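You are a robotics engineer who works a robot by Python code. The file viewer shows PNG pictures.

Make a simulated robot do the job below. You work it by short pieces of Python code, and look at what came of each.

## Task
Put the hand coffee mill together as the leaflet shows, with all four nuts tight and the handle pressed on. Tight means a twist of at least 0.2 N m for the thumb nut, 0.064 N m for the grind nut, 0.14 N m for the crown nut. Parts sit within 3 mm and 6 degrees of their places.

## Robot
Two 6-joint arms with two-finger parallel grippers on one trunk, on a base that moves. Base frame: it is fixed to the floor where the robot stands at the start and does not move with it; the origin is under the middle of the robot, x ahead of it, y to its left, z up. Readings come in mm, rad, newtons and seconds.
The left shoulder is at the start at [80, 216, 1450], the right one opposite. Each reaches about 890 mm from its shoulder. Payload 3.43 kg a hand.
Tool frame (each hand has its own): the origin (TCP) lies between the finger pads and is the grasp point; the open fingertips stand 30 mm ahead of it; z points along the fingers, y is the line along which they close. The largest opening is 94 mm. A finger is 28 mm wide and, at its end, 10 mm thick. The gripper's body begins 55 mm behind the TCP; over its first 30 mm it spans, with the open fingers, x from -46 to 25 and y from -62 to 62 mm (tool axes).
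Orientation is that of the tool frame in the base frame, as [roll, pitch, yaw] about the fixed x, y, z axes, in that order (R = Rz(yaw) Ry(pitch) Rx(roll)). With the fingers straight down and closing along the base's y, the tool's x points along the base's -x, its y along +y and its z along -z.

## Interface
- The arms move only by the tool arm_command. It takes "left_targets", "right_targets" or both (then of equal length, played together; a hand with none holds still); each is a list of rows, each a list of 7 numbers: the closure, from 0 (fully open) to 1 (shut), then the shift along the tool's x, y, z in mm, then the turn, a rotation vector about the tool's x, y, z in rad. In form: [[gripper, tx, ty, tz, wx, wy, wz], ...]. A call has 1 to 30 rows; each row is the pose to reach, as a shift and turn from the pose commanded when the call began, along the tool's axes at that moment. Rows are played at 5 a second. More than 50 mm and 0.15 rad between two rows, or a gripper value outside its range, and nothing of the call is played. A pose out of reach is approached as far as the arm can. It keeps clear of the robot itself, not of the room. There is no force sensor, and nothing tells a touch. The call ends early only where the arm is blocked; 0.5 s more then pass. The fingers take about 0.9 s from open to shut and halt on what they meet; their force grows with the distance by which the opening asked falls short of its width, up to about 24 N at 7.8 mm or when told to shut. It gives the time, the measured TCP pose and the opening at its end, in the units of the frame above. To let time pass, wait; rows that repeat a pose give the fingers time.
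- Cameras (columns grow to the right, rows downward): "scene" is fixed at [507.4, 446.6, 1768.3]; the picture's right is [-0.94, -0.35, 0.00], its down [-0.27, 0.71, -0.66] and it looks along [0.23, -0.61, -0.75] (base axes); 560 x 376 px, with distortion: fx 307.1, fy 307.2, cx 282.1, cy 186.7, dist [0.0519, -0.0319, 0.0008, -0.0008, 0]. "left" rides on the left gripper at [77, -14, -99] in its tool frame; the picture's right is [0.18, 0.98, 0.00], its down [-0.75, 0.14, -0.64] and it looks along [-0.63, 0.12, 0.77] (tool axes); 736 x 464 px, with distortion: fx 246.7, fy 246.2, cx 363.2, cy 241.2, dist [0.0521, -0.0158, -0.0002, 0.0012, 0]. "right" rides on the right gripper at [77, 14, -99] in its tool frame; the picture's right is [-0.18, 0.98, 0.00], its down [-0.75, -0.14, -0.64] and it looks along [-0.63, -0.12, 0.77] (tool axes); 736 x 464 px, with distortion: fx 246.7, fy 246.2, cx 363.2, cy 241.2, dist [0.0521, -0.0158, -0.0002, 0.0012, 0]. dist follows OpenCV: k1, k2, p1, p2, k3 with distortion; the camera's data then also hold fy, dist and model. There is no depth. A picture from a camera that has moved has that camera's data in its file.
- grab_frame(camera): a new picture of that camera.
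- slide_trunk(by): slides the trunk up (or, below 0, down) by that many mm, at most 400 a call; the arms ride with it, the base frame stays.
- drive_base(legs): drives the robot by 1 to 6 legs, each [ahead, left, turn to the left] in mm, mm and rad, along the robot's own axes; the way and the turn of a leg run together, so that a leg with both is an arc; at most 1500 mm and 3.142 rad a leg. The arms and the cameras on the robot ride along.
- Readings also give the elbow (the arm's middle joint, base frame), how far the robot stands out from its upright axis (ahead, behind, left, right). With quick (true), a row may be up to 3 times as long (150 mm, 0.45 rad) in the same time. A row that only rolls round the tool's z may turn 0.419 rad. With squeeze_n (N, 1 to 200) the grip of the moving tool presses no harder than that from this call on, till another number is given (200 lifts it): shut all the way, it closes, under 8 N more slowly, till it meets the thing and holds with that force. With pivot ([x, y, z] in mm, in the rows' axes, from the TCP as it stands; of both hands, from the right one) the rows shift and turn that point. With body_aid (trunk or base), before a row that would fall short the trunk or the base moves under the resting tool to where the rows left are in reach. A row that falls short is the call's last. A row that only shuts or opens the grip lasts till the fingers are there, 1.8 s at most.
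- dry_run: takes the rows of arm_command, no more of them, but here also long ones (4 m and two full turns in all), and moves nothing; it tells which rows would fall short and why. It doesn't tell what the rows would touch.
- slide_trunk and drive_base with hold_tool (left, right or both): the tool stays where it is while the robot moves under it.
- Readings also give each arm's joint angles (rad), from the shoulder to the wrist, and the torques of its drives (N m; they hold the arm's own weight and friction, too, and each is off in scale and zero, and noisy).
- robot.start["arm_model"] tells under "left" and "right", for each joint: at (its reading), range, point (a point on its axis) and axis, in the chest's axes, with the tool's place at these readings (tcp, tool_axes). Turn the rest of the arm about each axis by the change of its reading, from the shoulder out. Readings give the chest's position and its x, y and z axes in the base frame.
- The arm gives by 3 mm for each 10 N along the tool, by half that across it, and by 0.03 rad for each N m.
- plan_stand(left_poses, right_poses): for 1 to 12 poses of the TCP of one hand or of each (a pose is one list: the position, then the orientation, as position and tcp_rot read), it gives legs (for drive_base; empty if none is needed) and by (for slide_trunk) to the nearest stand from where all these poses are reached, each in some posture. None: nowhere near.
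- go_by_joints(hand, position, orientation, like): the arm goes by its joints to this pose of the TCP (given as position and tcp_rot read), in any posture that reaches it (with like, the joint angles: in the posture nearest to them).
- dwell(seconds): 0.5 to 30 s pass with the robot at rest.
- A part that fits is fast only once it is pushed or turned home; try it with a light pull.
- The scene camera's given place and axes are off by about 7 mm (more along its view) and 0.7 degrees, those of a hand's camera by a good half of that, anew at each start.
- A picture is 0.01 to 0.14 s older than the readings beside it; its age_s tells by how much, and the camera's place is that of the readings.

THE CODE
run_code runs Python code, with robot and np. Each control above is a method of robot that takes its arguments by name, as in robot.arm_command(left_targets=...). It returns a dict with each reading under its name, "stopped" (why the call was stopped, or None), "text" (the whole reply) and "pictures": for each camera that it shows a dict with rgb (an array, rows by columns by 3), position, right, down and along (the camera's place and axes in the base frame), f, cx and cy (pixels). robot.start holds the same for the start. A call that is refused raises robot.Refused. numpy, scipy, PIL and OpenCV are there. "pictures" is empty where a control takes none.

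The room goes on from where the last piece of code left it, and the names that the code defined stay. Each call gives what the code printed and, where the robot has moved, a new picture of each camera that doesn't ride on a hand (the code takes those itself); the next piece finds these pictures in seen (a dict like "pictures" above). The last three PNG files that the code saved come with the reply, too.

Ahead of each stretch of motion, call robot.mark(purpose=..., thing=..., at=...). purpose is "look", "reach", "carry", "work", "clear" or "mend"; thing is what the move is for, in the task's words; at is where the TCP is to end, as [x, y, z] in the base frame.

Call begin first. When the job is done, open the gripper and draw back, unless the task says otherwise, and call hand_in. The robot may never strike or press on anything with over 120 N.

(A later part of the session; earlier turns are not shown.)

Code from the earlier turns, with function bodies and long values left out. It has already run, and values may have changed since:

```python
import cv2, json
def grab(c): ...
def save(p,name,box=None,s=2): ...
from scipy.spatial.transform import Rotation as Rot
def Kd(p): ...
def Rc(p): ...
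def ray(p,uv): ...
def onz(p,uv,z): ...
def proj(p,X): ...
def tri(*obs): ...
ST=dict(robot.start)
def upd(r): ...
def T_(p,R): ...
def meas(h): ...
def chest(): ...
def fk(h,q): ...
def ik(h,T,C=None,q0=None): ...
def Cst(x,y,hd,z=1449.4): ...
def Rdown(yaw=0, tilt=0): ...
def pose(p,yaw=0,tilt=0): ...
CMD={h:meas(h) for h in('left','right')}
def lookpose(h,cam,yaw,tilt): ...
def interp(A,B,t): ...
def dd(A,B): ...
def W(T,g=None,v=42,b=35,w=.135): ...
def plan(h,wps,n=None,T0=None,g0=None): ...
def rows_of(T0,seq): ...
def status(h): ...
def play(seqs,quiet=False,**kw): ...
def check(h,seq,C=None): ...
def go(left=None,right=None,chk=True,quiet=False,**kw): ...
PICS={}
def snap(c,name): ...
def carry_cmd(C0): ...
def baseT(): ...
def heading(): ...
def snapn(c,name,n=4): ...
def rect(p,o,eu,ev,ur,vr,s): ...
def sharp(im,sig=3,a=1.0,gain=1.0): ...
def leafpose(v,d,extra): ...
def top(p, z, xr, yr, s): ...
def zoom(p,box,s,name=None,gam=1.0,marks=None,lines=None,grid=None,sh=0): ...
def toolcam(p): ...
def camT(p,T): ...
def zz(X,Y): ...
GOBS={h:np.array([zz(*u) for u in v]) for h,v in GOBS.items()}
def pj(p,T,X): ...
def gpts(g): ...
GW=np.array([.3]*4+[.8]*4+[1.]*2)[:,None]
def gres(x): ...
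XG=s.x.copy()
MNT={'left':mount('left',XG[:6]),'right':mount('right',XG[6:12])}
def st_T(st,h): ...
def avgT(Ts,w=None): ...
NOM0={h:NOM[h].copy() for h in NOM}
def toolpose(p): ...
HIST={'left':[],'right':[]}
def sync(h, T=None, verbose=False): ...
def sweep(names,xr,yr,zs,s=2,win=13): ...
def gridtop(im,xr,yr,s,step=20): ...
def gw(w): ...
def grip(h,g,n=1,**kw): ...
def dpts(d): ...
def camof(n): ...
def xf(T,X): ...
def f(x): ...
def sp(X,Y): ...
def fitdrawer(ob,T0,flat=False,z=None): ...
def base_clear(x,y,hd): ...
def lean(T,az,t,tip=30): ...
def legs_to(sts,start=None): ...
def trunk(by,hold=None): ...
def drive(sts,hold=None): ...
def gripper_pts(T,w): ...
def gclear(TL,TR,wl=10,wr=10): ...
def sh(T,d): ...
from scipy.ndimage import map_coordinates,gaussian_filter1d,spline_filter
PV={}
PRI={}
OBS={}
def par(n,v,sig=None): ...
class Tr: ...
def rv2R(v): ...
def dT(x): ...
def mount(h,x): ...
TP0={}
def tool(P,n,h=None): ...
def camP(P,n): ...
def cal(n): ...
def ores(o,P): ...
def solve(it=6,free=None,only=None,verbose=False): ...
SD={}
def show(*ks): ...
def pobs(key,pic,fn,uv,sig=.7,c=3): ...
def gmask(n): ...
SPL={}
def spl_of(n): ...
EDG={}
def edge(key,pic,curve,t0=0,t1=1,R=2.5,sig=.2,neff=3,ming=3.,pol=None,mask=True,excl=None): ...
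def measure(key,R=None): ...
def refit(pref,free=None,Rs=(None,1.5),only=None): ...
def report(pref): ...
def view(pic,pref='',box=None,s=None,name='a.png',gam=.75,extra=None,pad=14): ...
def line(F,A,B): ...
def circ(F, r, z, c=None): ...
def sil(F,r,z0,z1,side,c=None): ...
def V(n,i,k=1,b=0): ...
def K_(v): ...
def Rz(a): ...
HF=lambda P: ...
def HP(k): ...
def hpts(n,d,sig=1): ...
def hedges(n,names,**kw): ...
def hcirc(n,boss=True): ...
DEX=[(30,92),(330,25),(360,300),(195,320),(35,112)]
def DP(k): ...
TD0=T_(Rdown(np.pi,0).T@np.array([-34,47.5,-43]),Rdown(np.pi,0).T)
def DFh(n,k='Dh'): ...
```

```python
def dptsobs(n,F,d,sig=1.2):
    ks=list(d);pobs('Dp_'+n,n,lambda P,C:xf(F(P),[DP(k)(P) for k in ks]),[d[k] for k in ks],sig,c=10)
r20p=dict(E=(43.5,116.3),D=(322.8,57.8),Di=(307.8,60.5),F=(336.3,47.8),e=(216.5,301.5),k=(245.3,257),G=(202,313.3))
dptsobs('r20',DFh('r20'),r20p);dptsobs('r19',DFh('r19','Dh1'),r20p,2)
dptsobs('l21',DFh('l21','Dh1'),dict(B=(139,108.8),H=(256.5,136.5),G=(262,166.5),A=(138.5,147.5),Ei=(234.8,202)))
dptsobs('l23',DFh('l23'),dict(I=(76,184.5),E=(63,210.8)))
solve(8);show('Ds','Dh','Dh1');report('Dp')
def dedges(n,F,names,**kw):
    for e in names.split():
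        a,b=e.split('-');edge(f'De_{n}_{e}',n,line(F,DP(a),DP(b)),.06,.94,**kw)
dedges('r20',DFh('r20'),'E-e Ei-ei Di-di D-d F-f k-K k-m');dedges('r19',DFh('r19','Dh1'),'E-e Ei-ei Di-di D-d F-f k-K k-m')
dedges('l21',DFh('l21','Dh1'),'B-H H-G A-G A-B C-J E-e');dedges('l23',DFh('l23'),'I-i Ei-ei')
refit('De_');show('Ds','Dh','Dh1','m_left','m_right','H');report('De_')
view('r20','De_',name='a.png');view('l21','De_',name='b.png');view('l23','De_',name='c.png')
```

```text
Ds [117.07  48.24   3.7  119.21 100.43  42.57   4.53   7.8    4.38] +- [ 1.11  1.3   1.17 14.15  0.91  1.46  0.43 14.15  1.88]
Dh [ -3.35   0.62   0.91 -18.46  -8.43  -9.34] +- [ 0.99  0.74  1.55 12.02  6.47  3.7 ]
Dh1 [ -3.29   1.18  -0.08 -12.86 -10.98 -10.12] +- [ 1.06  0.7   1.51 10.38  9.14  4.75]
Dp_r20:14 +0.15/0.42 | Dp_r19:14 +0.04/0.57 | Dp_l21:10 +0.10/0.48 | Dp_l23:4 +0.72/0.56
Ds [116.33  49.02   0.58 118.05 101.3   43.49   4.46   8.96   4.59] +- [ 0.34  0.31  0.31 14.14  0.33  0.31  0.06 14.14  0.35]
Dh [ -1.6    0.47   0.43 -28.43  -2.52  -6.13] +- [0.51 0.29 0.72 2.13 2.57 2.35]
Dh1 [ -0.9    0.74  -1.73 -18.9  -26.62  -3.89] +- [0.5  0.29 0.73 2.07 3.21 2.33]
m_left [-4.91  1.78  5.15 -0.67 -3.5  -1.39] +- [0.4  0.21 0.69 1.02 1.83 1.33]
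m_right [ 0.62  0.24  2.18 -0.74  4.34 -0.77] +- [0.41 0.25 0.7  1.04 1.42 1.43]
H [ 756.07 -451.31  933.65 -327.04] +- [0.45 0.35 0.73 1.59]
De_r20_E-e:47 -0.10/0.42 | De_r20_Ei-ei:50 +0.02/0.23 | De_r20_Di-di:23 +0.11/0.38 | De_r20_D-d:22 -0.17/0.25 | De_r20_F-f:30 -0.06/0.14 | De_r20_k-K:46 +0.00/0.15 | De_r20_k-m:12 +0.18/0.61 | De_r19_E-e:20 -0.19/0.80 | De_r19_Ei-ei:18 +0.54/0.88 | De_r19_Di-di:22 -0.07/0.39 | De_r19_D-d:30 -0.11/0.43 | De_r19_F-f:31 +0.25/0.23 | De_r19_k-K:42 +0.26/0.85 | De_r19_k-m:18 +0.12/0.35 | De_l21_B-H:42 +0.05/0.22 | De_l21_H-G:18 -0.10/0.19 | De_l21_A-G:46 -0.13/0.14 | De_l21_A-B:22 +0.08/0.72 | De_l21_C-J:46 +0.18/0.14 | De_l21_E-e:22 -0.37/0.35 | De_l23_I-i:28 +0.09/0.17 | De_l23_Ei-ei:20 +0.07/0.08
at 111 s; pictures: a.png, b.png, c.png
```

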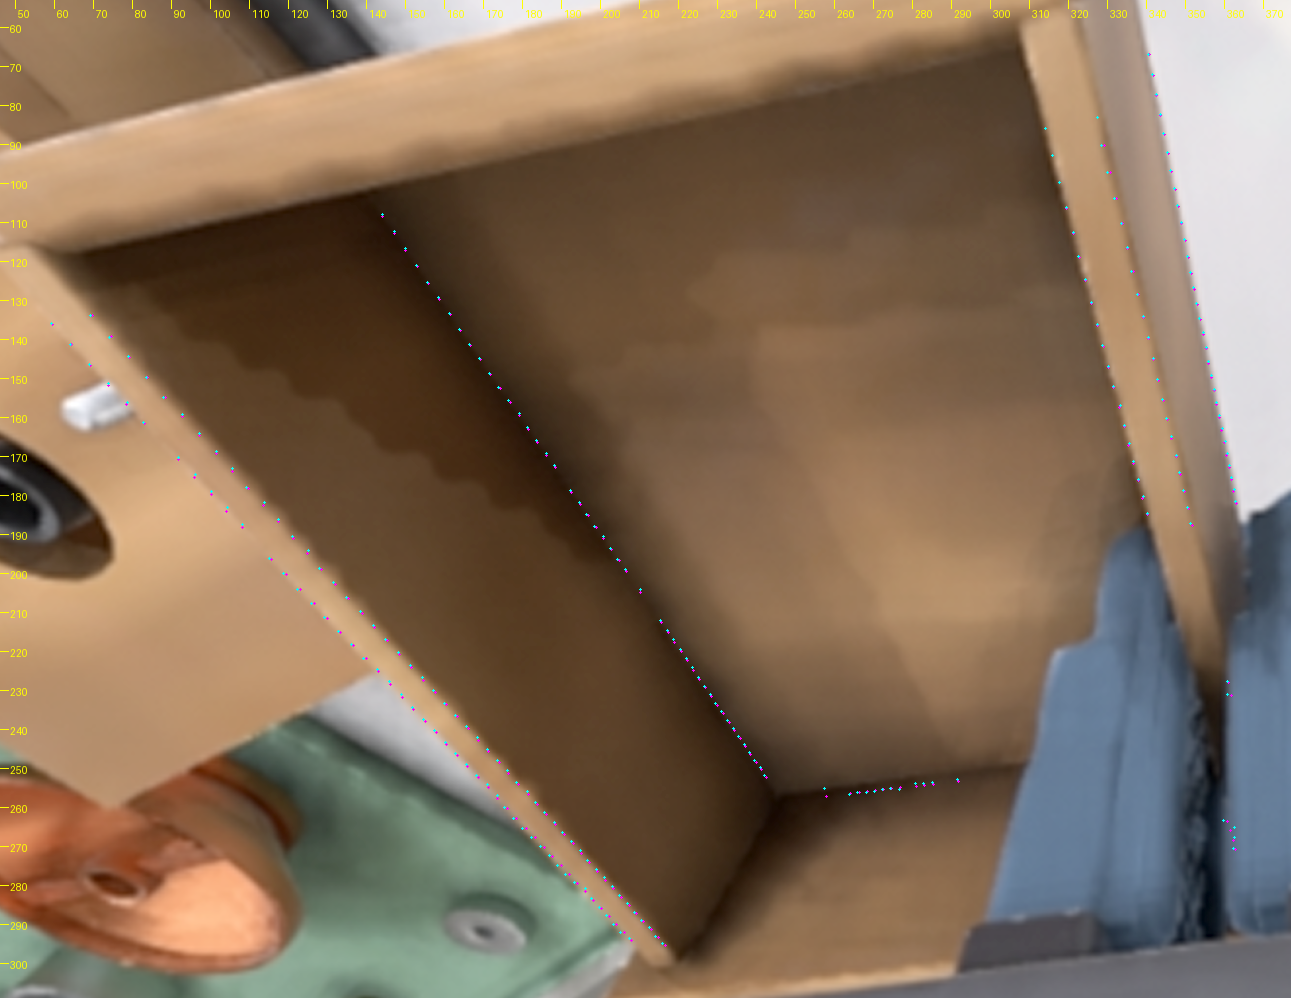

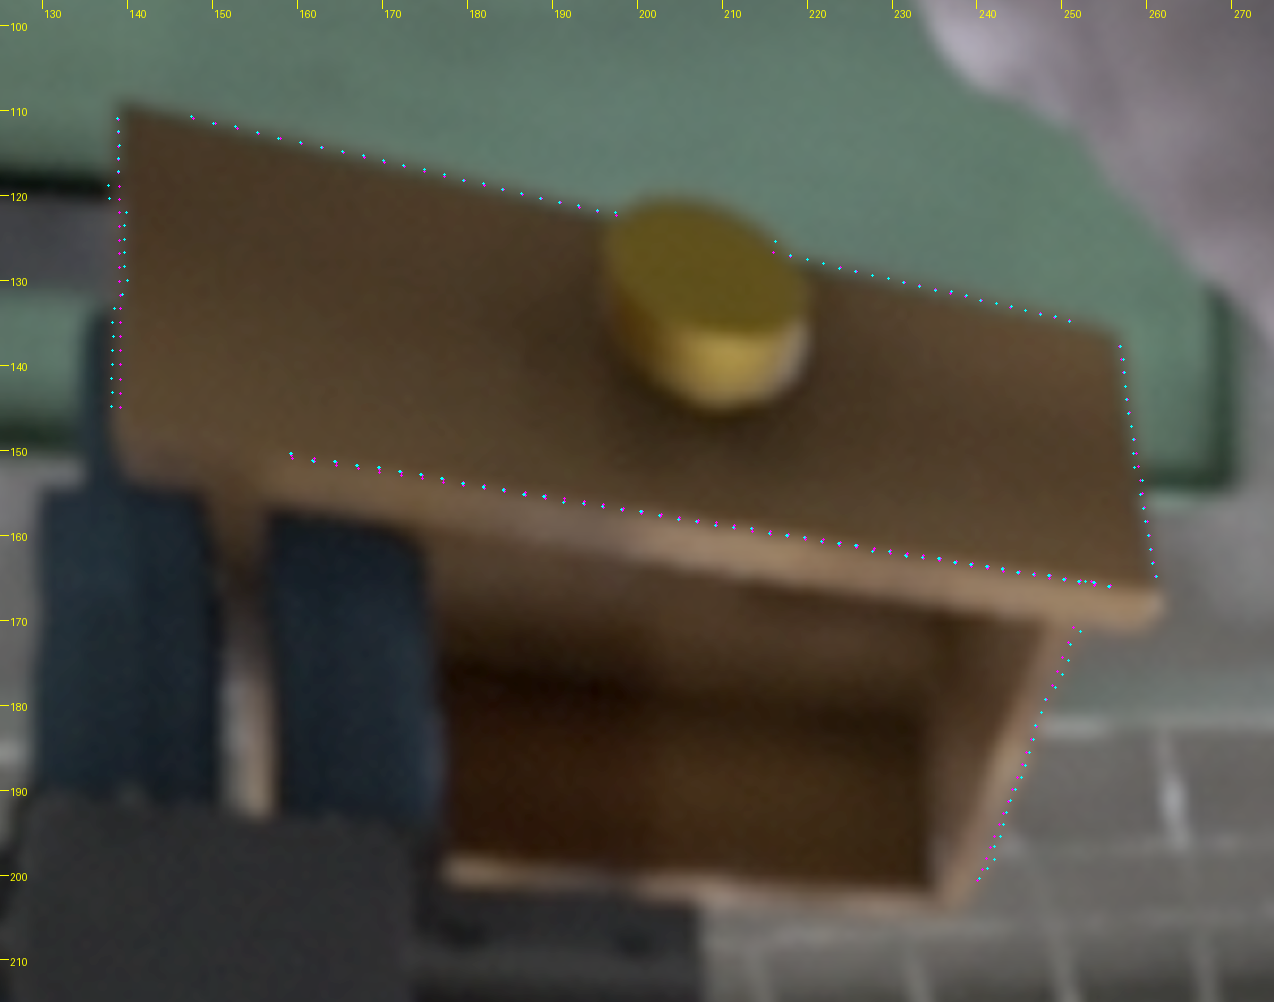

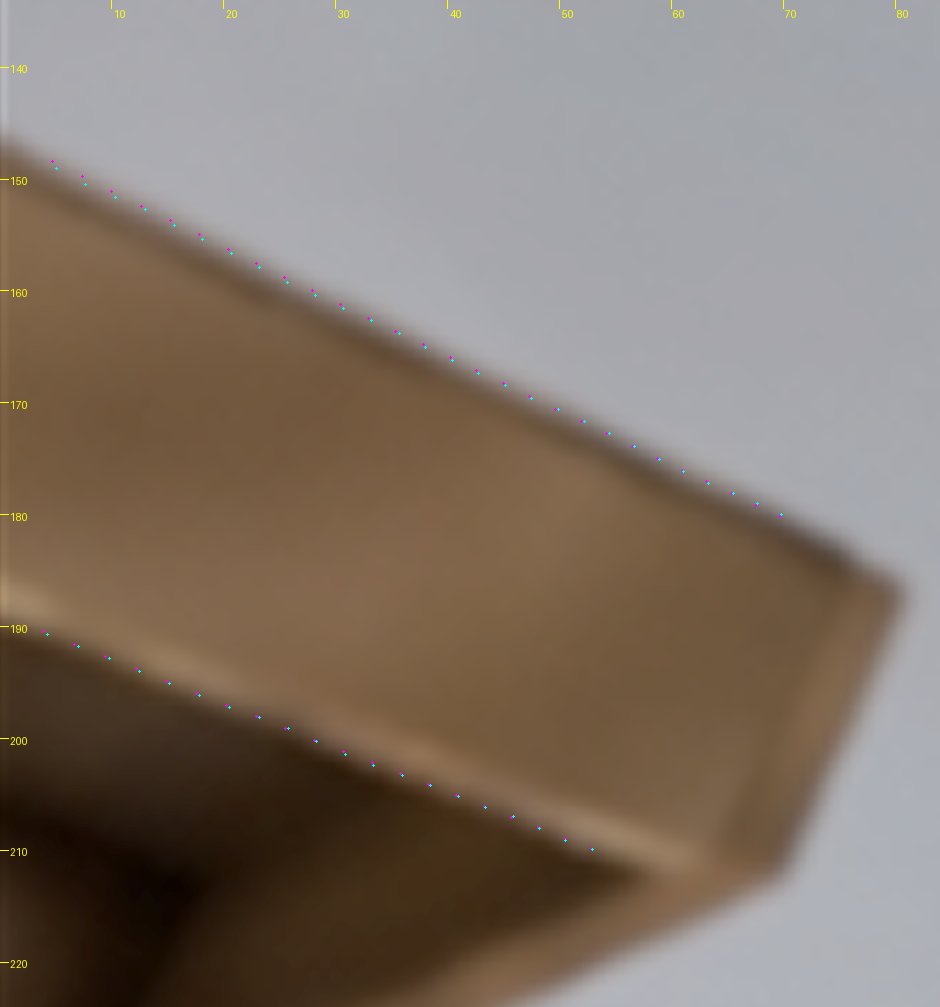

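```python
def drop(pref):
    for D_ in(OBS,EDG):
        for k in list(D_):
            if k.startswith(pref): D_.pop(k)
drop('De_')
par('Ds',[116,49,8.5,119,100,45,4.5,6,4],[10,10,.3,10,10,10,2,.3,.5])
solve(8);show('Ds','Dh','Dh1');report('Dp')
dedges('r20',DFh('r20'),'E-e Ei-ei Di-di D-d F-f k-K k-m');dedges('r19',DFh('r19','Dh1'),'E-e Ei-ei Di-di D-d F-f k-K k-m',R=3.5)
dedges('l21',DFh('l21','Dh1'),'B-H H-G A-G C-J E-e');dedges('l23',DFh('l23'),'I-i Ei-ei')
refit('De_',Rs=(None,None,1.5));show('Ds','Dh','Dh1','m_left','m_right','H','Hs');report('De_')
view('r19','De_',name='a.png');view('l21','De_',name='b.png')
```

```text
Ds [118.24  46.65   8.18 119.73  99.55  42.48   4.47   6.     4.16] +- [1.07 0.96 0.29 0.86 0.77 0.99 0.42 0.3  0.48]
Dh [ -5.7    0.15   2.52 -19.95  -2.71  -9.44] +- [ 0.79  0.69  1.31 11.89  6.34  3.7 ]
Dh1 [ -5.64   0.58   1.91 -18.78  -3.71 -11.01] +- [ 0.87  0.65  1.24 10.23  8.97  4.75]
Dp_r20:14 +0.09/1.10 | Dp_r19:14 -0.08/1.17 | Dp_l21:10 +0.42/0.83 | Dp_l23:4 +0.56/0.41
Ds [115.13  48.     8.8  119.87 100.83  43.4    4.51   6.     4.6 ] +- [0.49 0.28 0.24 0.55 0.32 0.26 0.06 0.3  0.28]
Dh [ -6.42   0.1    1.49 -26.68   1.29  -4.18] +- [0.47 0.29 0.72 2.08 2.52 2.33]
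Dh1 [ -6.36   0.36   1.87 -19.09  -0.56  -4.01] +- [0.47 0.29 0.72 2.02 2.65 2.4 ]
m_left [-4.7   1.79  4.89 -0.57 -3.51 -1.27] +- [0.4  0.21 0.69 1.02 1.84 1.32]
m_right [ 0.87  0.24  1.94 -0.74  3.82 -0.98] +- [0.4  0.25 0.7  1.04 1.41 1.43]
H [ 755.71 -451.35  934.14 -327.25] +- [0.45 0.35 0.73 1.59]
Hs [64.73 79.66 75.29 51.88 13.64 64.74 73.87 90.56 85.29] +- [0.12 0.15 0.28 0.2  0.2  0.28 1.93 1.23 1.99]
De_r20_E-e:49 -0.09/0.43 | De_r20_Ei-ei:50 +0.07/0.22 | De_r20_Di-di:23 +0.14/0.38 | De_r20_D-d:22 -0.35/0.32 | De_r20_F-f:30 +0.04/0.12 | De_r20_k-K:47 +0.03/0.19 | De_r20_k-m:19 -0.14/0.25 | De_r19_E-e:50 -0.26/0.28 | De_r19_Ei-ei:49 +0.16/0.35 | De_r19_Di-di:21 +0.08/0.39 | De_r19_D-d:30 -0.13/0.60 | De_r19_F-f:31 +0.08/0.27 | De_r19_k-K:36 +0.00/0.17 | De_r19_k-m:18 +0.10/0.48 | De_l21_B-H:42 +0.09/0.21 | De_l21_H-G:18 -0.12/0.16 | De_l21_A-G:46 +0.33/0.15 | De_l21_C-J:49 -0.58/0.24 | De_l21_E-e:23 -0.23/0.31 | De_l23_I-i:29 +0.03/0.12 | De_l23_Ei-ei:21 -0.01/0.10
at 111 s; pictures: a.png, b.png
```

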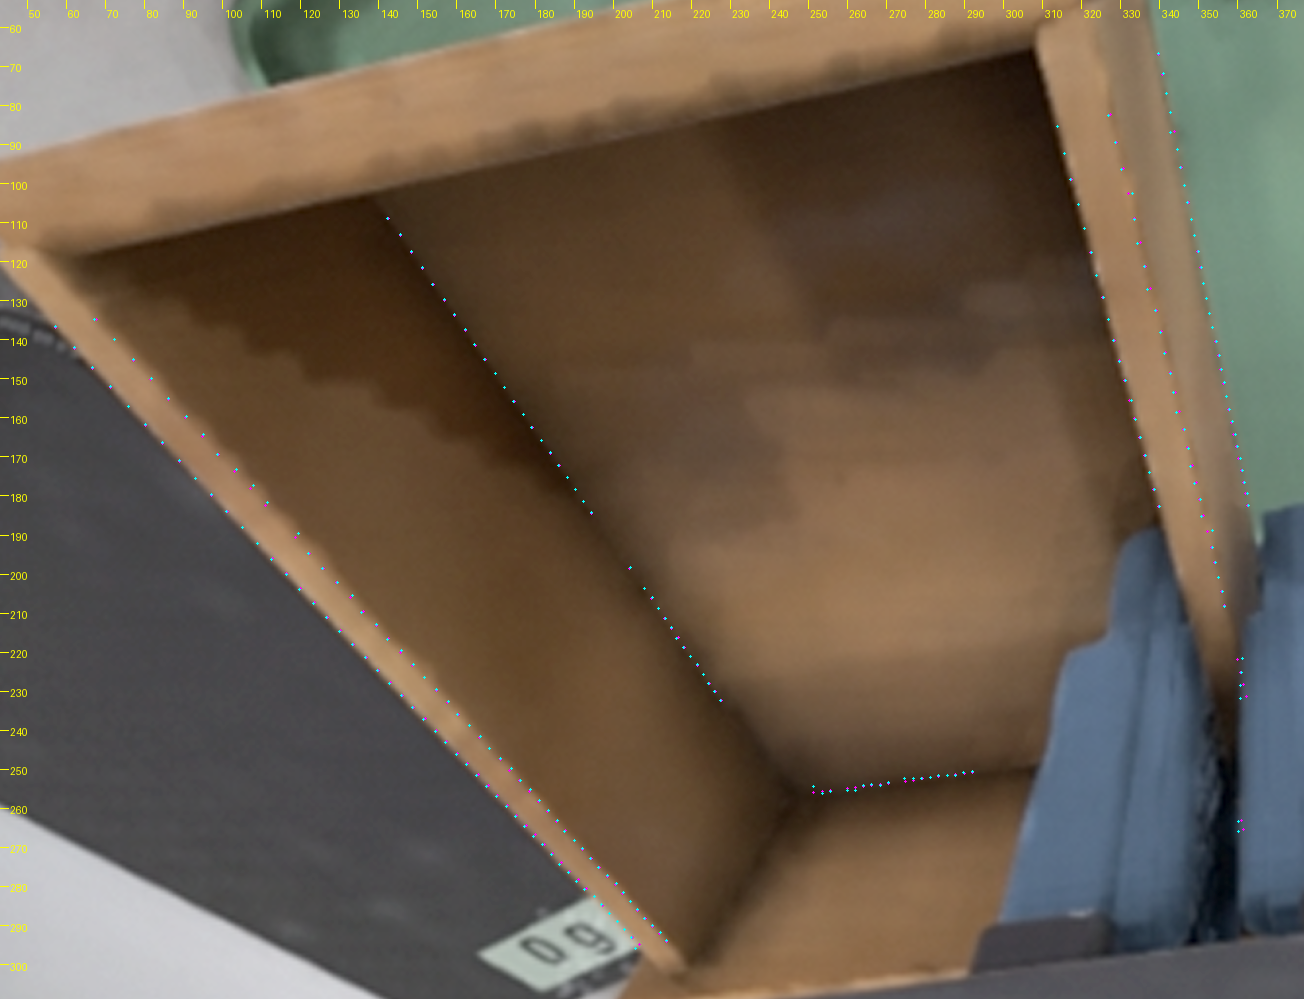

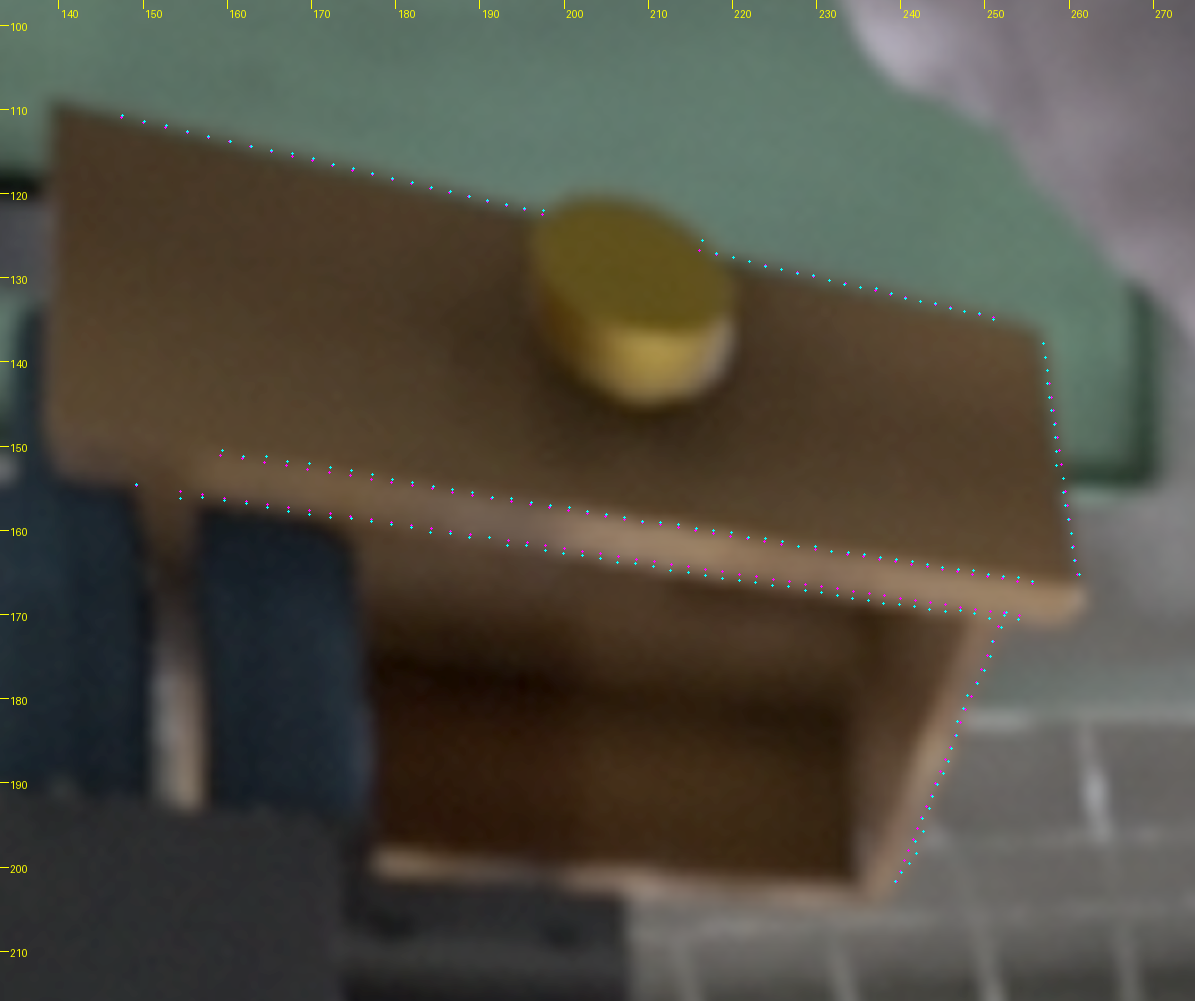

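```python
def Tr3(*v): return T_(np.array(v,float),np.eye(3))
inv=np.linalg.inv
def drawer_tool(gap,lift=3.2,k='Dh'):
    # gap: how far the drawer's rear end stands before the housing's front face
    Td=HF(PV)@Tr3(-PV['Hs'][0]-gap-PV['Ds'][3],0,-PV['Hs'][5]+lift)
    return Td@inv(TD0@dT(PV[k]))
sync('left',tool(PV,'l23'),True);sync('right',tool(PV,'r20'),True)
TLv=lookpose('left',np.array([640,-205,1075.]),-1.2,.33)
wr=[W(sh(drawer_tool(45),[0,0,75]),b=50),W(drawer_tool(30),b=15),W(drawer_tool(8),v=15)]
wl=[W(lean(pose([760,-290,1080],-1.15,0),-.5,.4),b=60),TLv]
print(check('right',plan('right',wr)),check('left',plan('left',wl)),gclear(TLv,drawer_tool(8),40),gclear(TLv,drawer_tool(-60),40))
def dclear(T):
    X=xf(inv(HF(PV))@T@TD0@dT(PV['Dh']),[[u,v,w] for u in(0,60,120) for v in(-50,0,50) for w in(0,45)])
    return np.max(np.c_[np.abs(X[:,0])-65,np.abs(X[:,1])-80,X[:,2]],1).min()
print([round(dclear(T)) for T,g in plan('right',wr)])
```

```text
sync left [-0.07  0.6  -0.68 -0.19  0.8  -0.17] rms 0.4840360492826717
sync right [ 0.63 -0.08  0.51  0.01  0.03 -0.32] rms 0.4181914325816325
(np.float64(6.76597854900526e-12), 7, array([-0.44,  0.2 ,  0.  ,  1.42,  0.02, -1.61, -2.71])) (np.float64(1.6770934325489682e-12), 2, array([-0.05,  0.1 ,  0.  ,  1.81,  0.24, -1.68, -0.76])) 72.78785382633932 73.02509872048691
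[56, 47, 40, 32, 24, 34, 37, 27, 14, 8]
at 111 s; pictures: none, as the robot has not moved
```

```python
go(left=wl,right=wr)
a=snapn('left','l24');b=snapn('right','r21');a['same']={'right':'r21r'};tool(PV,'r21');tool(PV,'l24')
zoom(a,(0,0,736,464),2,'a.png',.8);zoom(b,(0,0,736,464),2,'b.png',.8)
```

```text
t 113.8 left p=[ 690.3 -297.7 1006.2] dp=[-0.77  0.02 -0.09] dr=[4.86 1.29 2.6 ] w=40.2 q=[-0.05  0.1   0.    1.81  0.24 -1.68 -0.76] chest z 1486.5
t 113.8 right p=[ 594.8 -447.9  913.7] dp=[-1.36  0.53  0.82] dr=[ 0.03  0.35 -0.91] w=9.2 q=[-0.44  0.2   0.    1.44  0.02 -1.62 -2.71] chest z 1486.5
at 114 s; pictures: scene, a.png, b.png
```

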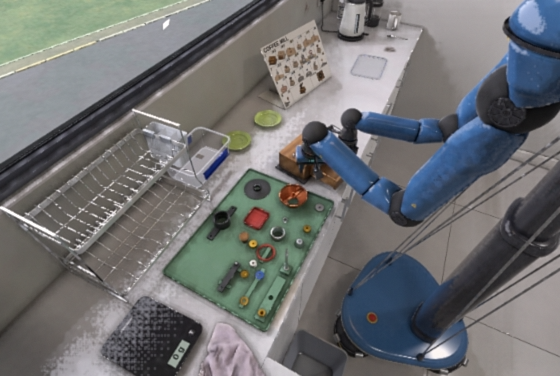

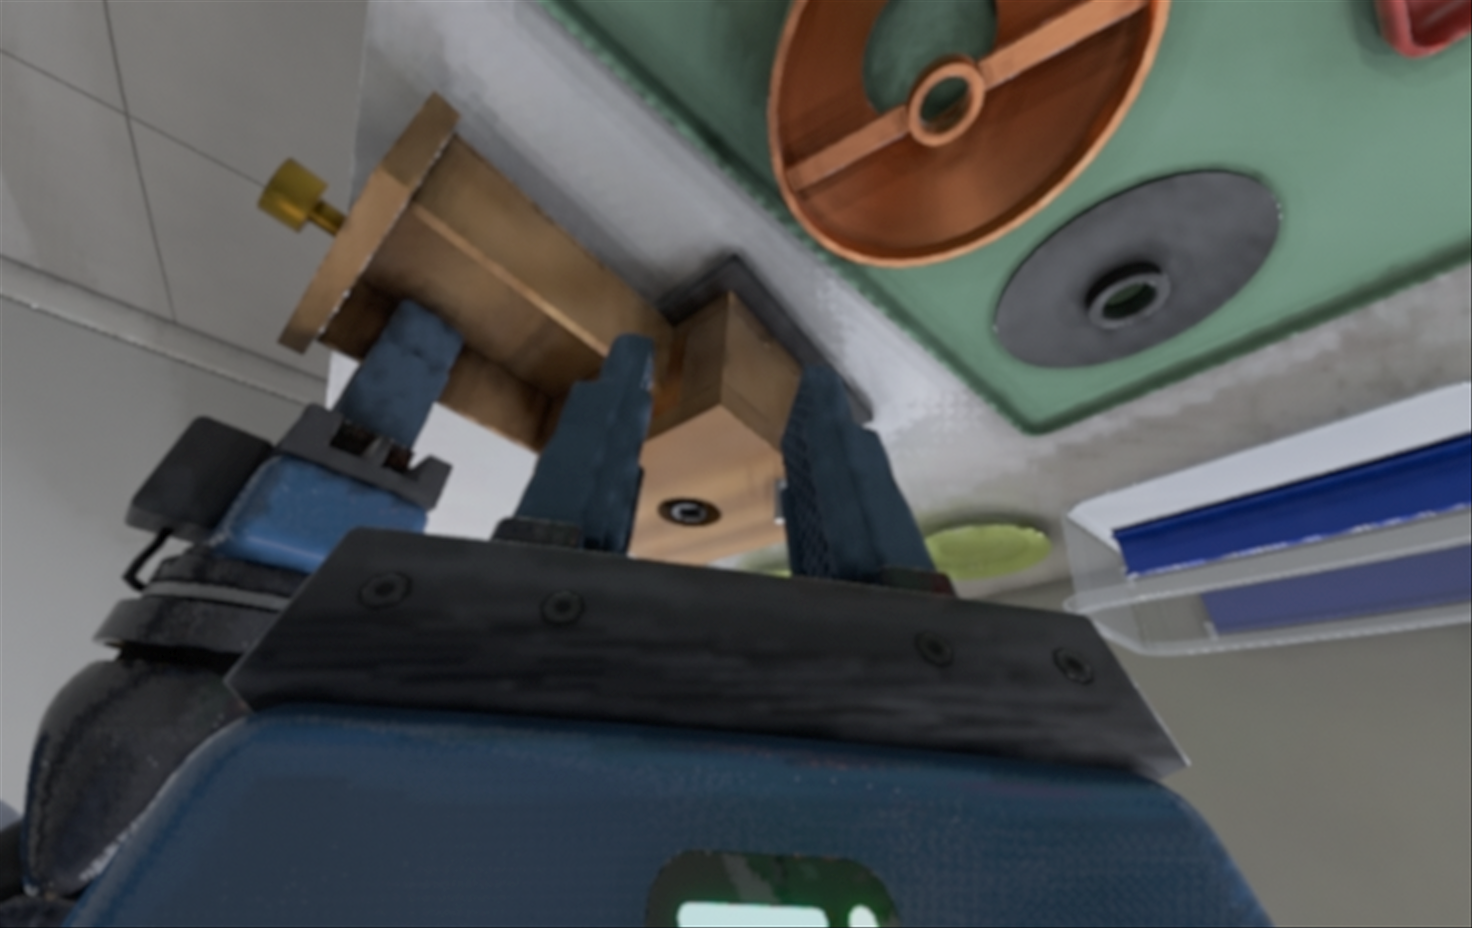

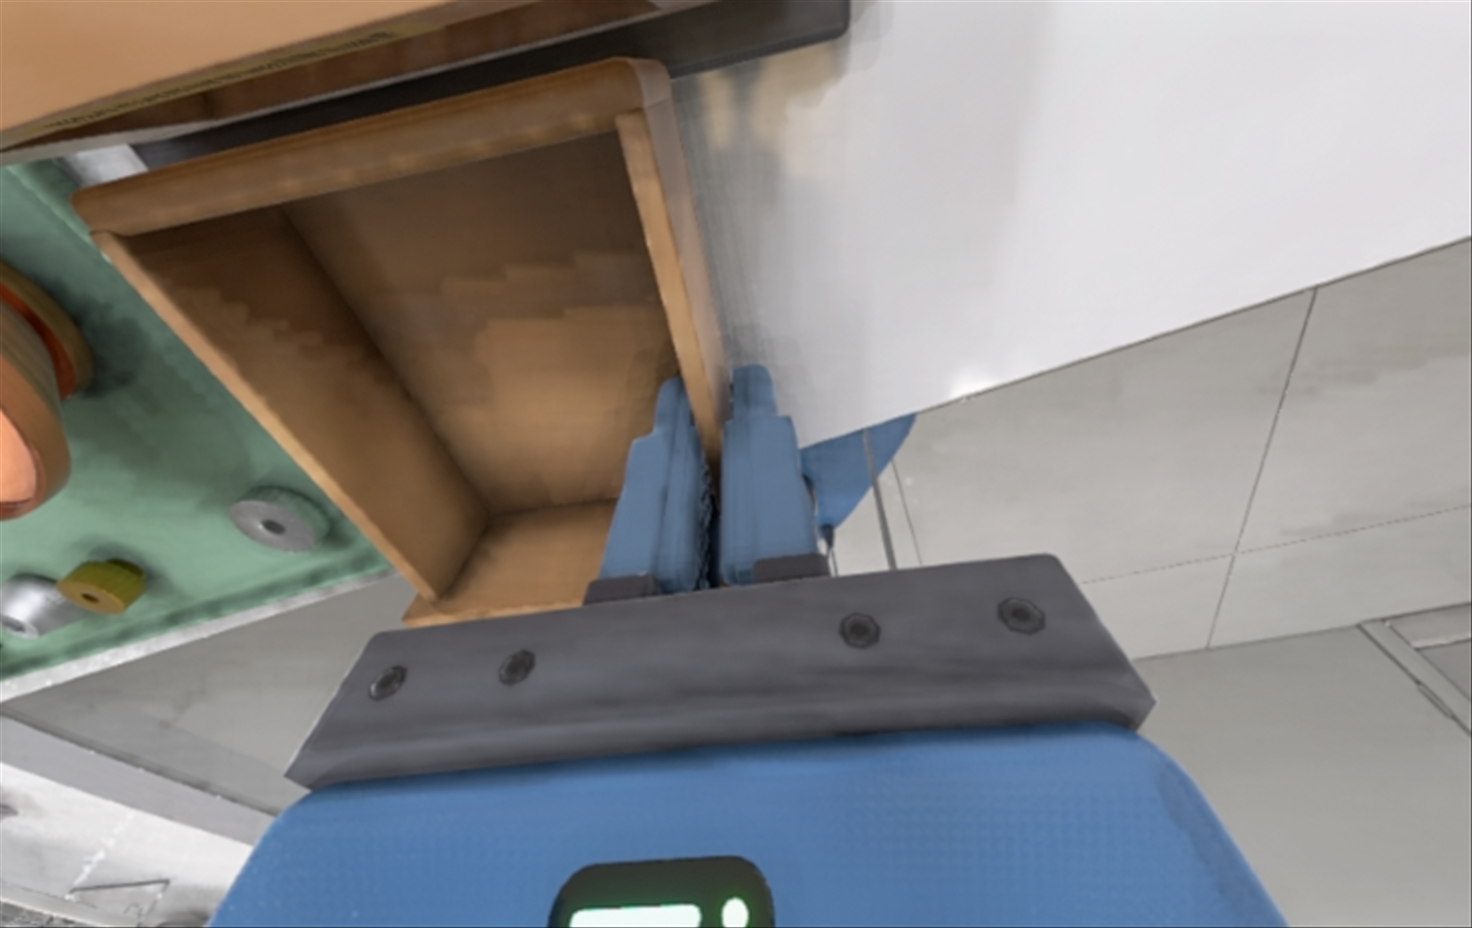

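```python
par('Dh2',PV['Dh'].copy(),[1,1,1,10,10,5])
dedges('r21',DFh('r21','Dh2'),'E-e Ei-ei Di-di F-f k-K k-m')
dedges('l24',DFh('l24','Dh2'),'I-i E-e G-H A-G C-J')
hedges('l24','FL-fl FL-BL FR-FL fl-bl OL-ol');hcirc('l24')
hedges('r21','FR-FL or_-ol fr-fl')
refit(('De_r21','De_l24','He_l24','He_r21'),Rs=(3,None,1.5));show('Ds','Dh2','m_left','m_right','H','d_r21r','d_l24l');report(('De_r21','De_l24','He_l24','He_r21'))
Dn=inv(HF(PV))@DFh('r21','Dh2')(PV);print(xf(Dn,[[120,-50.4,0],[120,50.4,0],[120,50.4,43.4],[0,0,0]]),Rot.from_matrix(Dn[:3,:3]).as_rotvec()*1000)
view('l24',('De_','He_'),name='a.png');view('r21',('De_','He_'),name='b.png',extra=[xf(HF(PV),[HP(k)(PV) for k in('or_','ol','OR','OL','pr','pl')])])
```

```text
Ds [115.06  47.69   9.86 121.17 101.06  43.09   4.53   6.     4.1 ] +- [0.47 0.26 0.09 0.48 0.26 0.21 0.05 0.3  0.22]
Dh2 [ -7.47   0.12   1.68 -22.29   5.73   0.61] +- [0.32 0.25 0.54 2.15 1.9  1.8 ]
m_left [-4.6   1.72  4.76 -1.07 -2.93 -1.62] +- [0.31 0.2  0.55 0.94 1.47 1.18]
m_right [ 1.02  0.24  1.82 -1.06  3.74 -1.18] +- [0.32 0.23 0.56 0.97 1.3  1.22]
H [ 755.43 -451.18  934.04 -327.01] +- [0.32 0.31 0.6  1.29]
d_r21r [ 0.07 -0.15 -0.07 -0.51 -0.24 -0.41] +- [0.41 0.46 0.5  1.45 1.42 1.12]
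d_l24l [-0.49  0.2   0.06 -0.98 -0.09 -0.02] +- [0.4  0.37 0.38 1.32 1.32 1.24]
De_r21_E-e:50 -0.13/0.21 | De_r21_Ei-ei:50 +0.03/0.32 | De_r21_Di-di:23 +0.19/0.45 | De_r21_F-f:30 -0.47/0.34 | De_r21_k-K:41 -0.27/0.43 | De_r21_k-m:16 +0.04/0.12 | De_l24_I-i:49 +0.17/0.48 | De_l24_E-e:37 -0.15/0.19 | De_l24_G-H:27 +0.01/0.15 | De_l24_A-G:50 +0.20/0.32 | De_l24_C-J:50 -0.26/0.55 | He_l24_FL-fl:33 -0.03/0.24 | He_l24_FL-BL:14 +0.17/0.20 | He_l24_FR-FL:12 +0.16/0.03 | He_l24_fl-bl:24 -0.17/0.38 | He_l24_OL-ol:13 +0.01/0.26 | He_l24_hole:50 +0.30/0.26 | He_r21_fr-fl:42 +0.03/0.26
[[ -74.16  -50.02  -60.55]
 [ -74.45   50.77  -60.09]
 [ -74.18   50.58  -16.69]
 [-194.3     0.04  -59.58]] [4.6  6.14 2.81]
at 114 s; pictures: a.png, b.png
```

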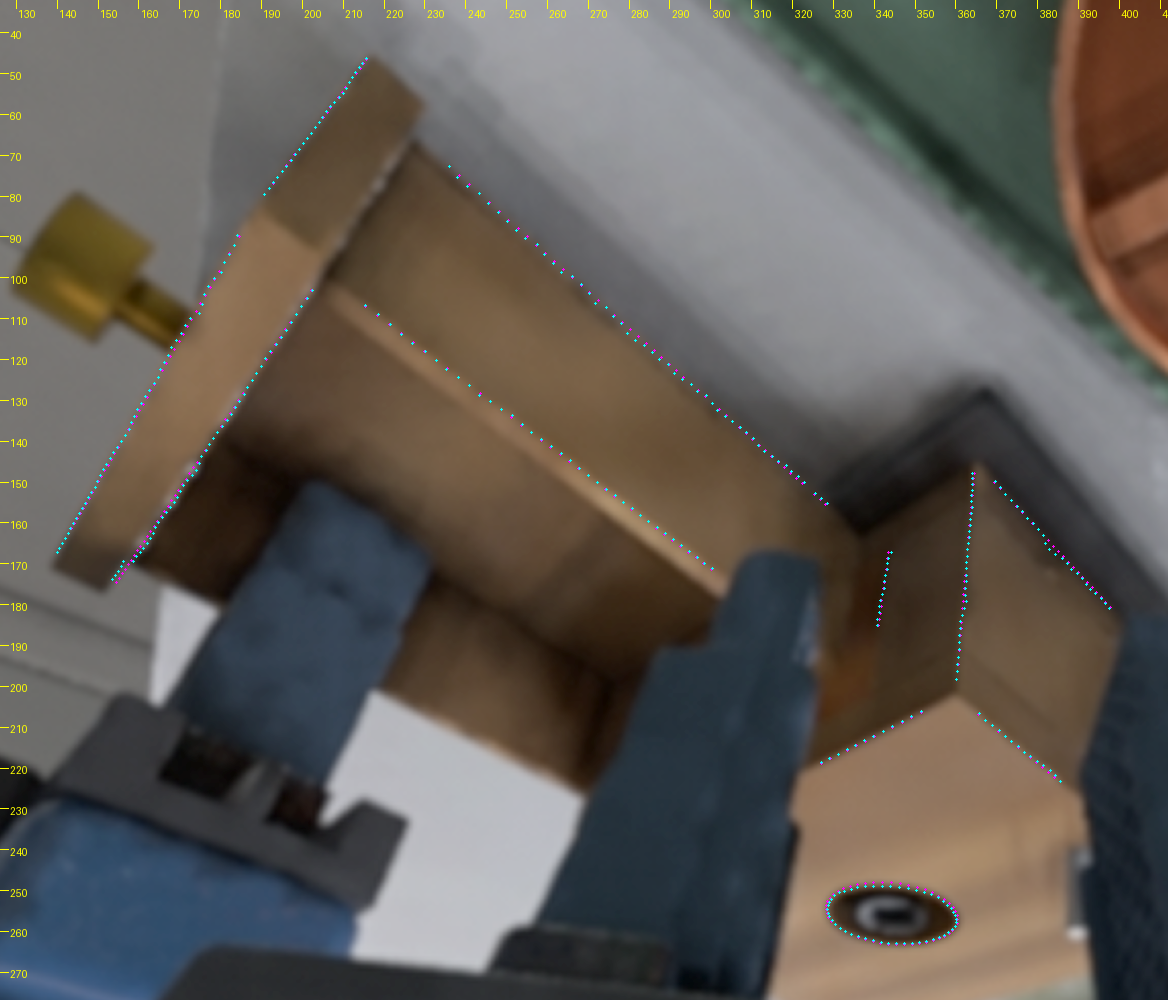

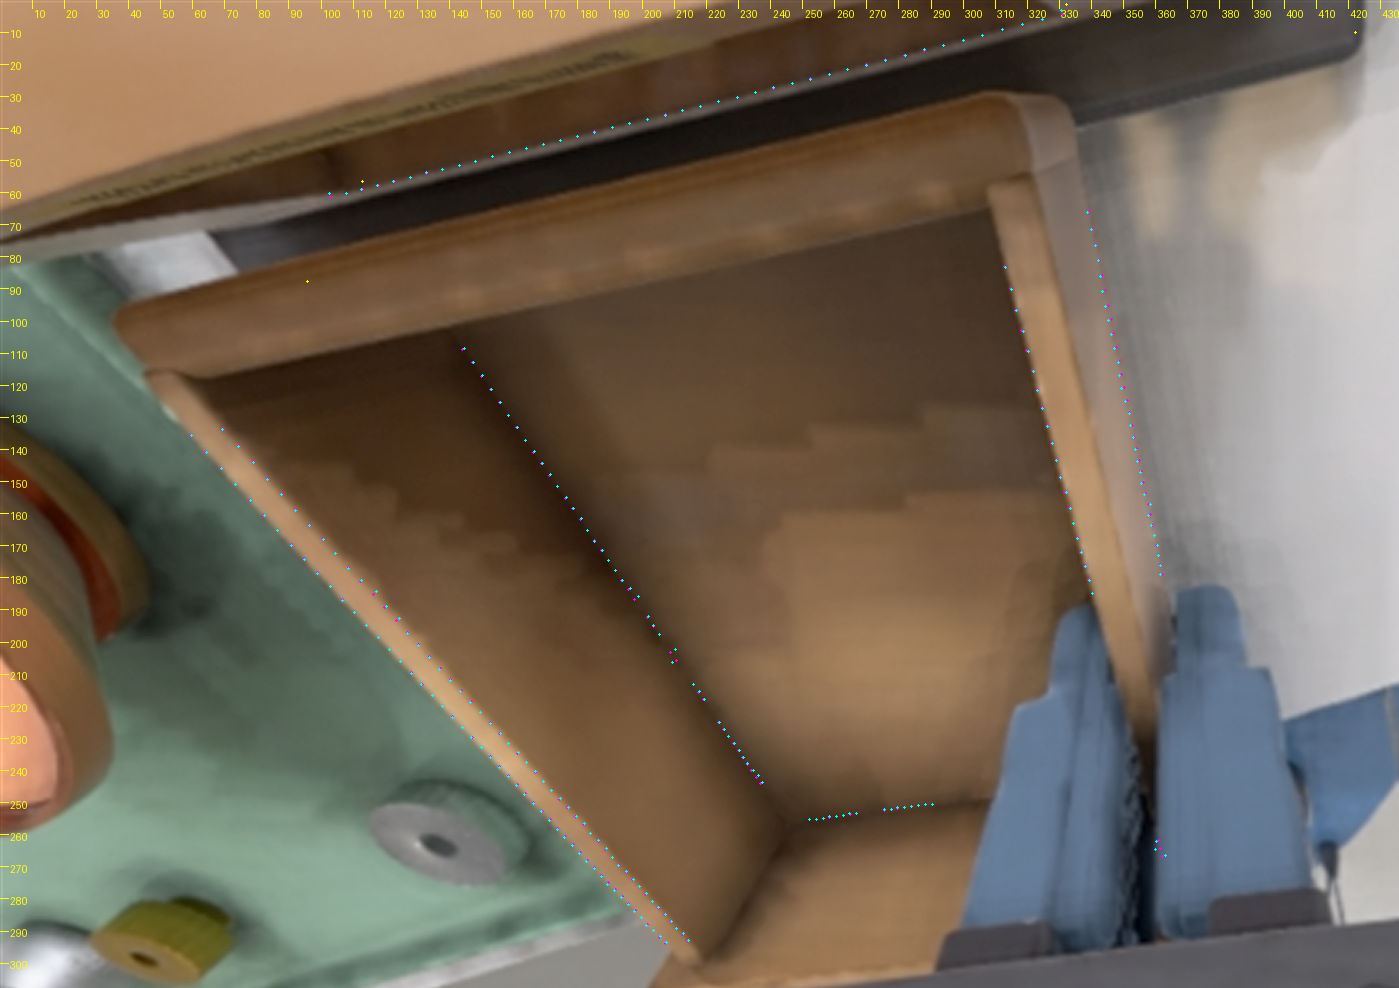

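```python
def rel(h,n,Ttrue):
    # the command that puts the true tool at Ttrue, given where picture n found the tool for the command of that moment
    return Ttrue@inv(tool(PV,n,h))@PICS[n]['cmd'][h] if False else PICS[n]['cmd'][h]@inv(tool(PV,n,h))@Ttrue
def reanchor(h,n):
    # take the picture's fitted tool pose as the pose now commanded
    CMD[h]=tool(PV,n,h)@inv(PICS[n]['cmd'][h])@CMD[h];PICS[n]['cmd'][h]=tool(PV,n,h);HIST[h]=[]
reanchor('right','r21')
robot.mark(purpose='carry',thing='drawer',at=list(map(float,drawer_tool(-60,.5,'Dh2')[:3,3])))
go(right=[W(drawer_tool(-15,3.5,'Dh2'),v=9,b=5),W(drawer_tool(-52,3,'Dh2'),v=14,b=5),W(drawer_tool(-61,.6,'Dh2'),v=9)])
a=snap('left','l25');b=snap('right','r22')
zoom(a,(100,30,460,300),4,'a.png',.7);zoom(b,(0,0,736,464),2,'b.png',.8);print(ST['right_joint torques'])
```

```text
t 115.8 right p=[ 659.8 -468.7  911.6] dp=[-0.74  1.56  1.14] dr=[-2.67 -5.72  2.68] w=9.2 q=[-0.39  0.39  0.    1.14  0.02 -1.52 -2.77] chest z 1484.4
[-0.47, 17.08, -0.3, 6.23, -0.05, 0.5, 0.02]
at 116 s; pictures: scene, a.png, b.png
```

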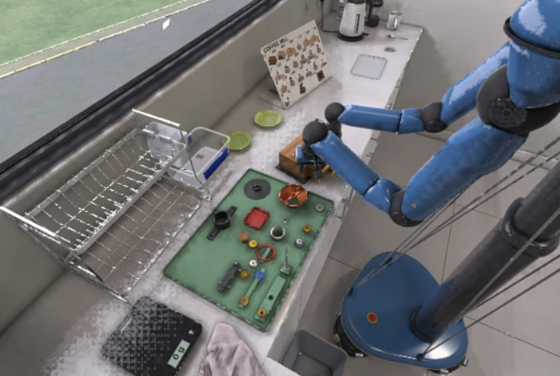

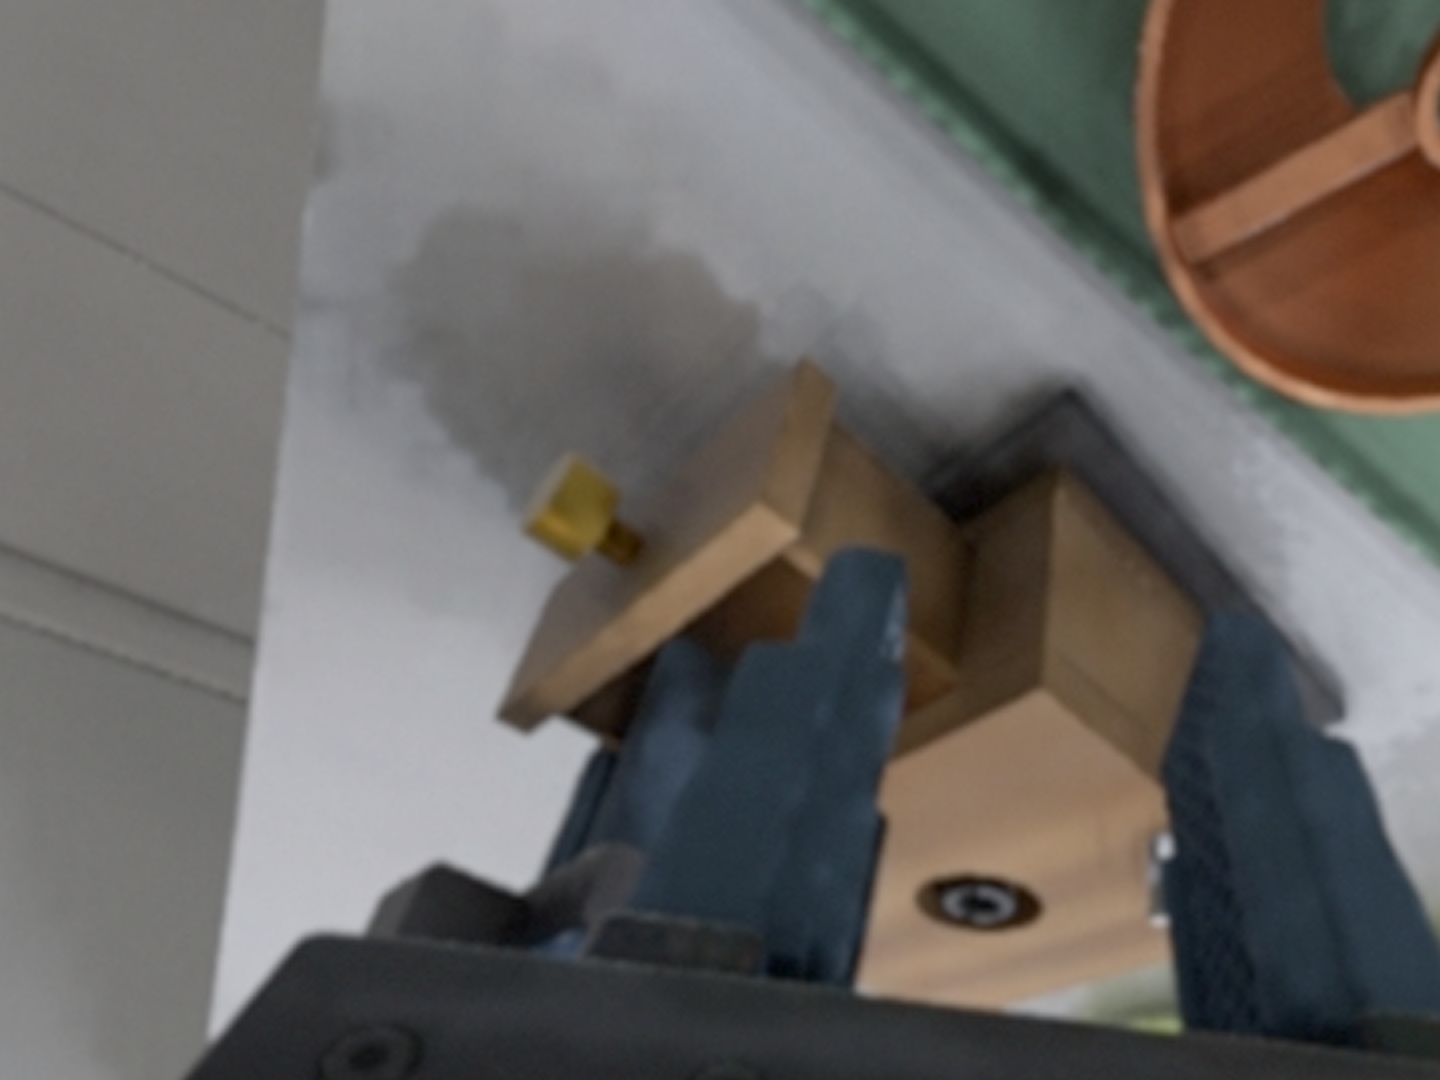

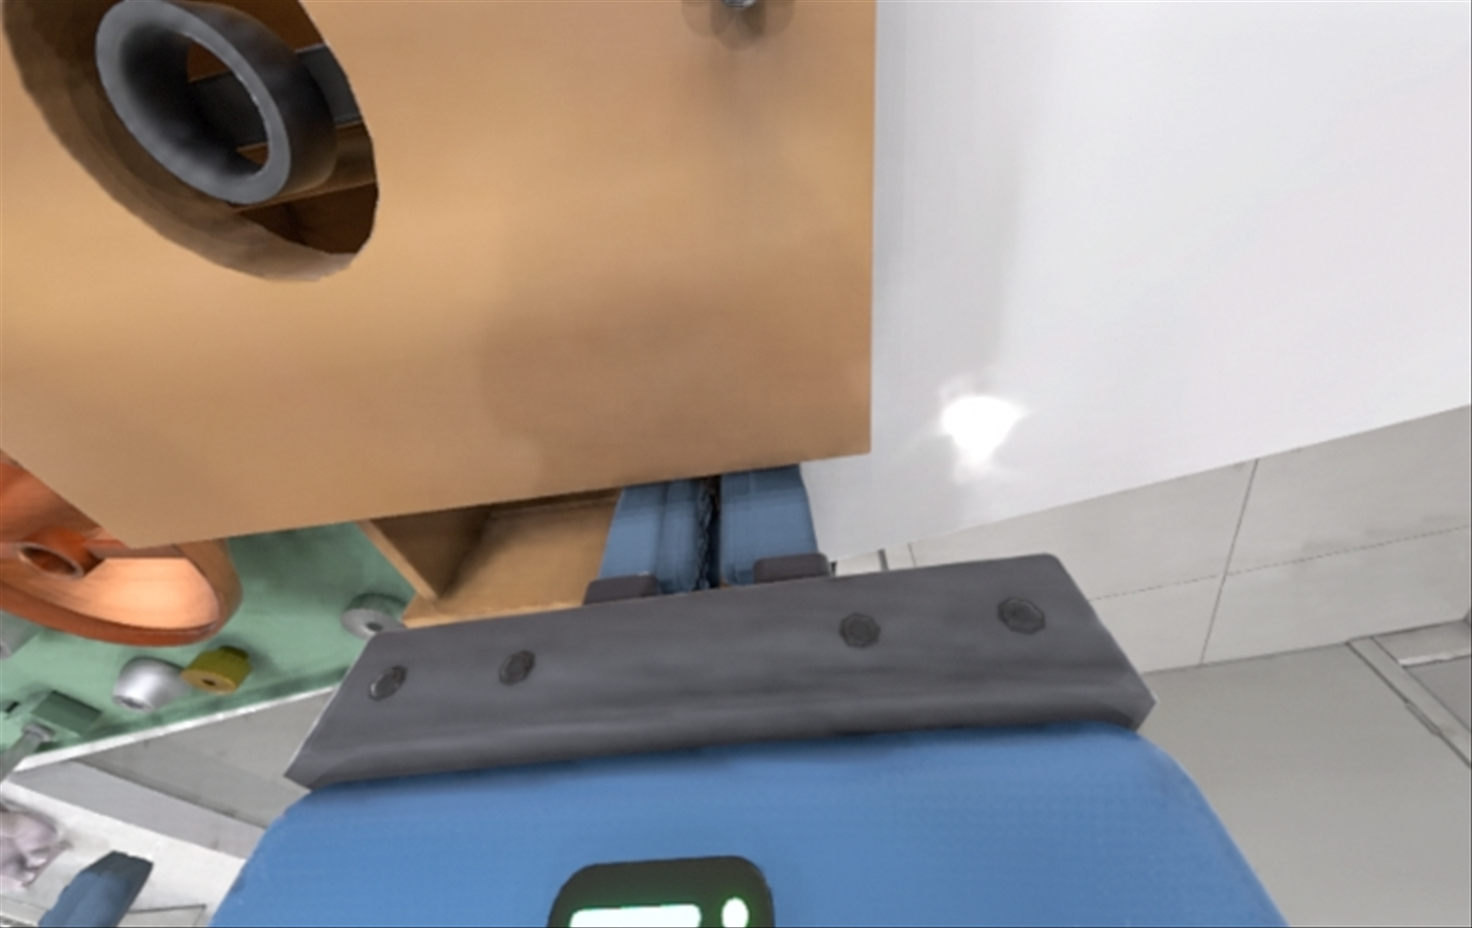

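```python
PICS['l25']['same']={'left':'l24l','right':'r22r'};tool(PV,'r22')
hedges('r22','FR-FL FR-BR FL-BL',R=4);edge('He_r22_hole','r22',circ(HF,V('Hb',0),K_(0)),-np.pi,np.pi,neff=6,R=4,sig=.4)
refit('He_r22')
PV['Hb'][1:4]=[10.2,7.3,0]
for n in('r22','r20','l23'):
    edge(f'He_{n}_bo',n,circ(HF,V('Hb',1),V('Hb',3)),1.2,2*np.pi-1.2,R=5 if n=='r22' else 2,neff=4,sig=.3)
    edge(f'He_{n}_bi',n,circ(HF,V('Hb',2),V('Hb',3)),-1.8,1.8,R=5 if n=='r22' else 2,neff=3,sig=.3)
refit([f'He_{n}_b{x}' for n in('r22','r20','l23') for x in 'oi'],Rs=(None,2,1.5));show('H','Hs','Hb','m_left','m_right');report('He_r22')
view('r22','He_',name='a.png')
p=cal('l24');Di=inv(DFh('l24','Dh2')(PV))
for uv in[(136,91),(155.5,104)]:
    o,v=ray(p,uv);o=xf(Di,o)[0];v=Di[:3,:3]@v;print('knob',o+v*(-o[1]/v[1]))
```

```text
H [ 755.43 -451.    934.18 -327.13] +- [0.29 0.28 0.57 1.24]
Hs [64.74 79.62 75.18 51.89 13.6  64.66 73.85 90.53 85.21] +- [0.09 0.12 0.25 0.17 0.2  0.25 1.92 1.22 1.98]
Hb [19.51 10.12  7.29  0.11 62.   20.    3.  ] +- [   0.05    0.08    0.07    0.13 1000.   1000.   1000.  ]
m_left [-4.64  1.72  4.75 -1.15 -2.76 -1.58] +- [0.29 0.19 0.53 0.92 1.45 1.16]
m_right [ 0.99  0.2   1.81 -1.58  3.93 -1.54] +- [0.29 0.22 0.54 0.88 1.19 1.18]
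He_r22_FR-FL:34 -0.02/0.09 | He_r22_FR-BR:23 +0.05/0.05 | He_r22_FL-BL:9 +0.19/0.05 | He_r22_hole:21 -0.27/0.94 | He_r22_bo:40 -0.08/0.52 | He_r22_bi:42 -0.14/0.49
knob [-22.45  -0.    24.84]
knob [-11.06   0.    24.87]
at 116 s; pictures: a.png
```

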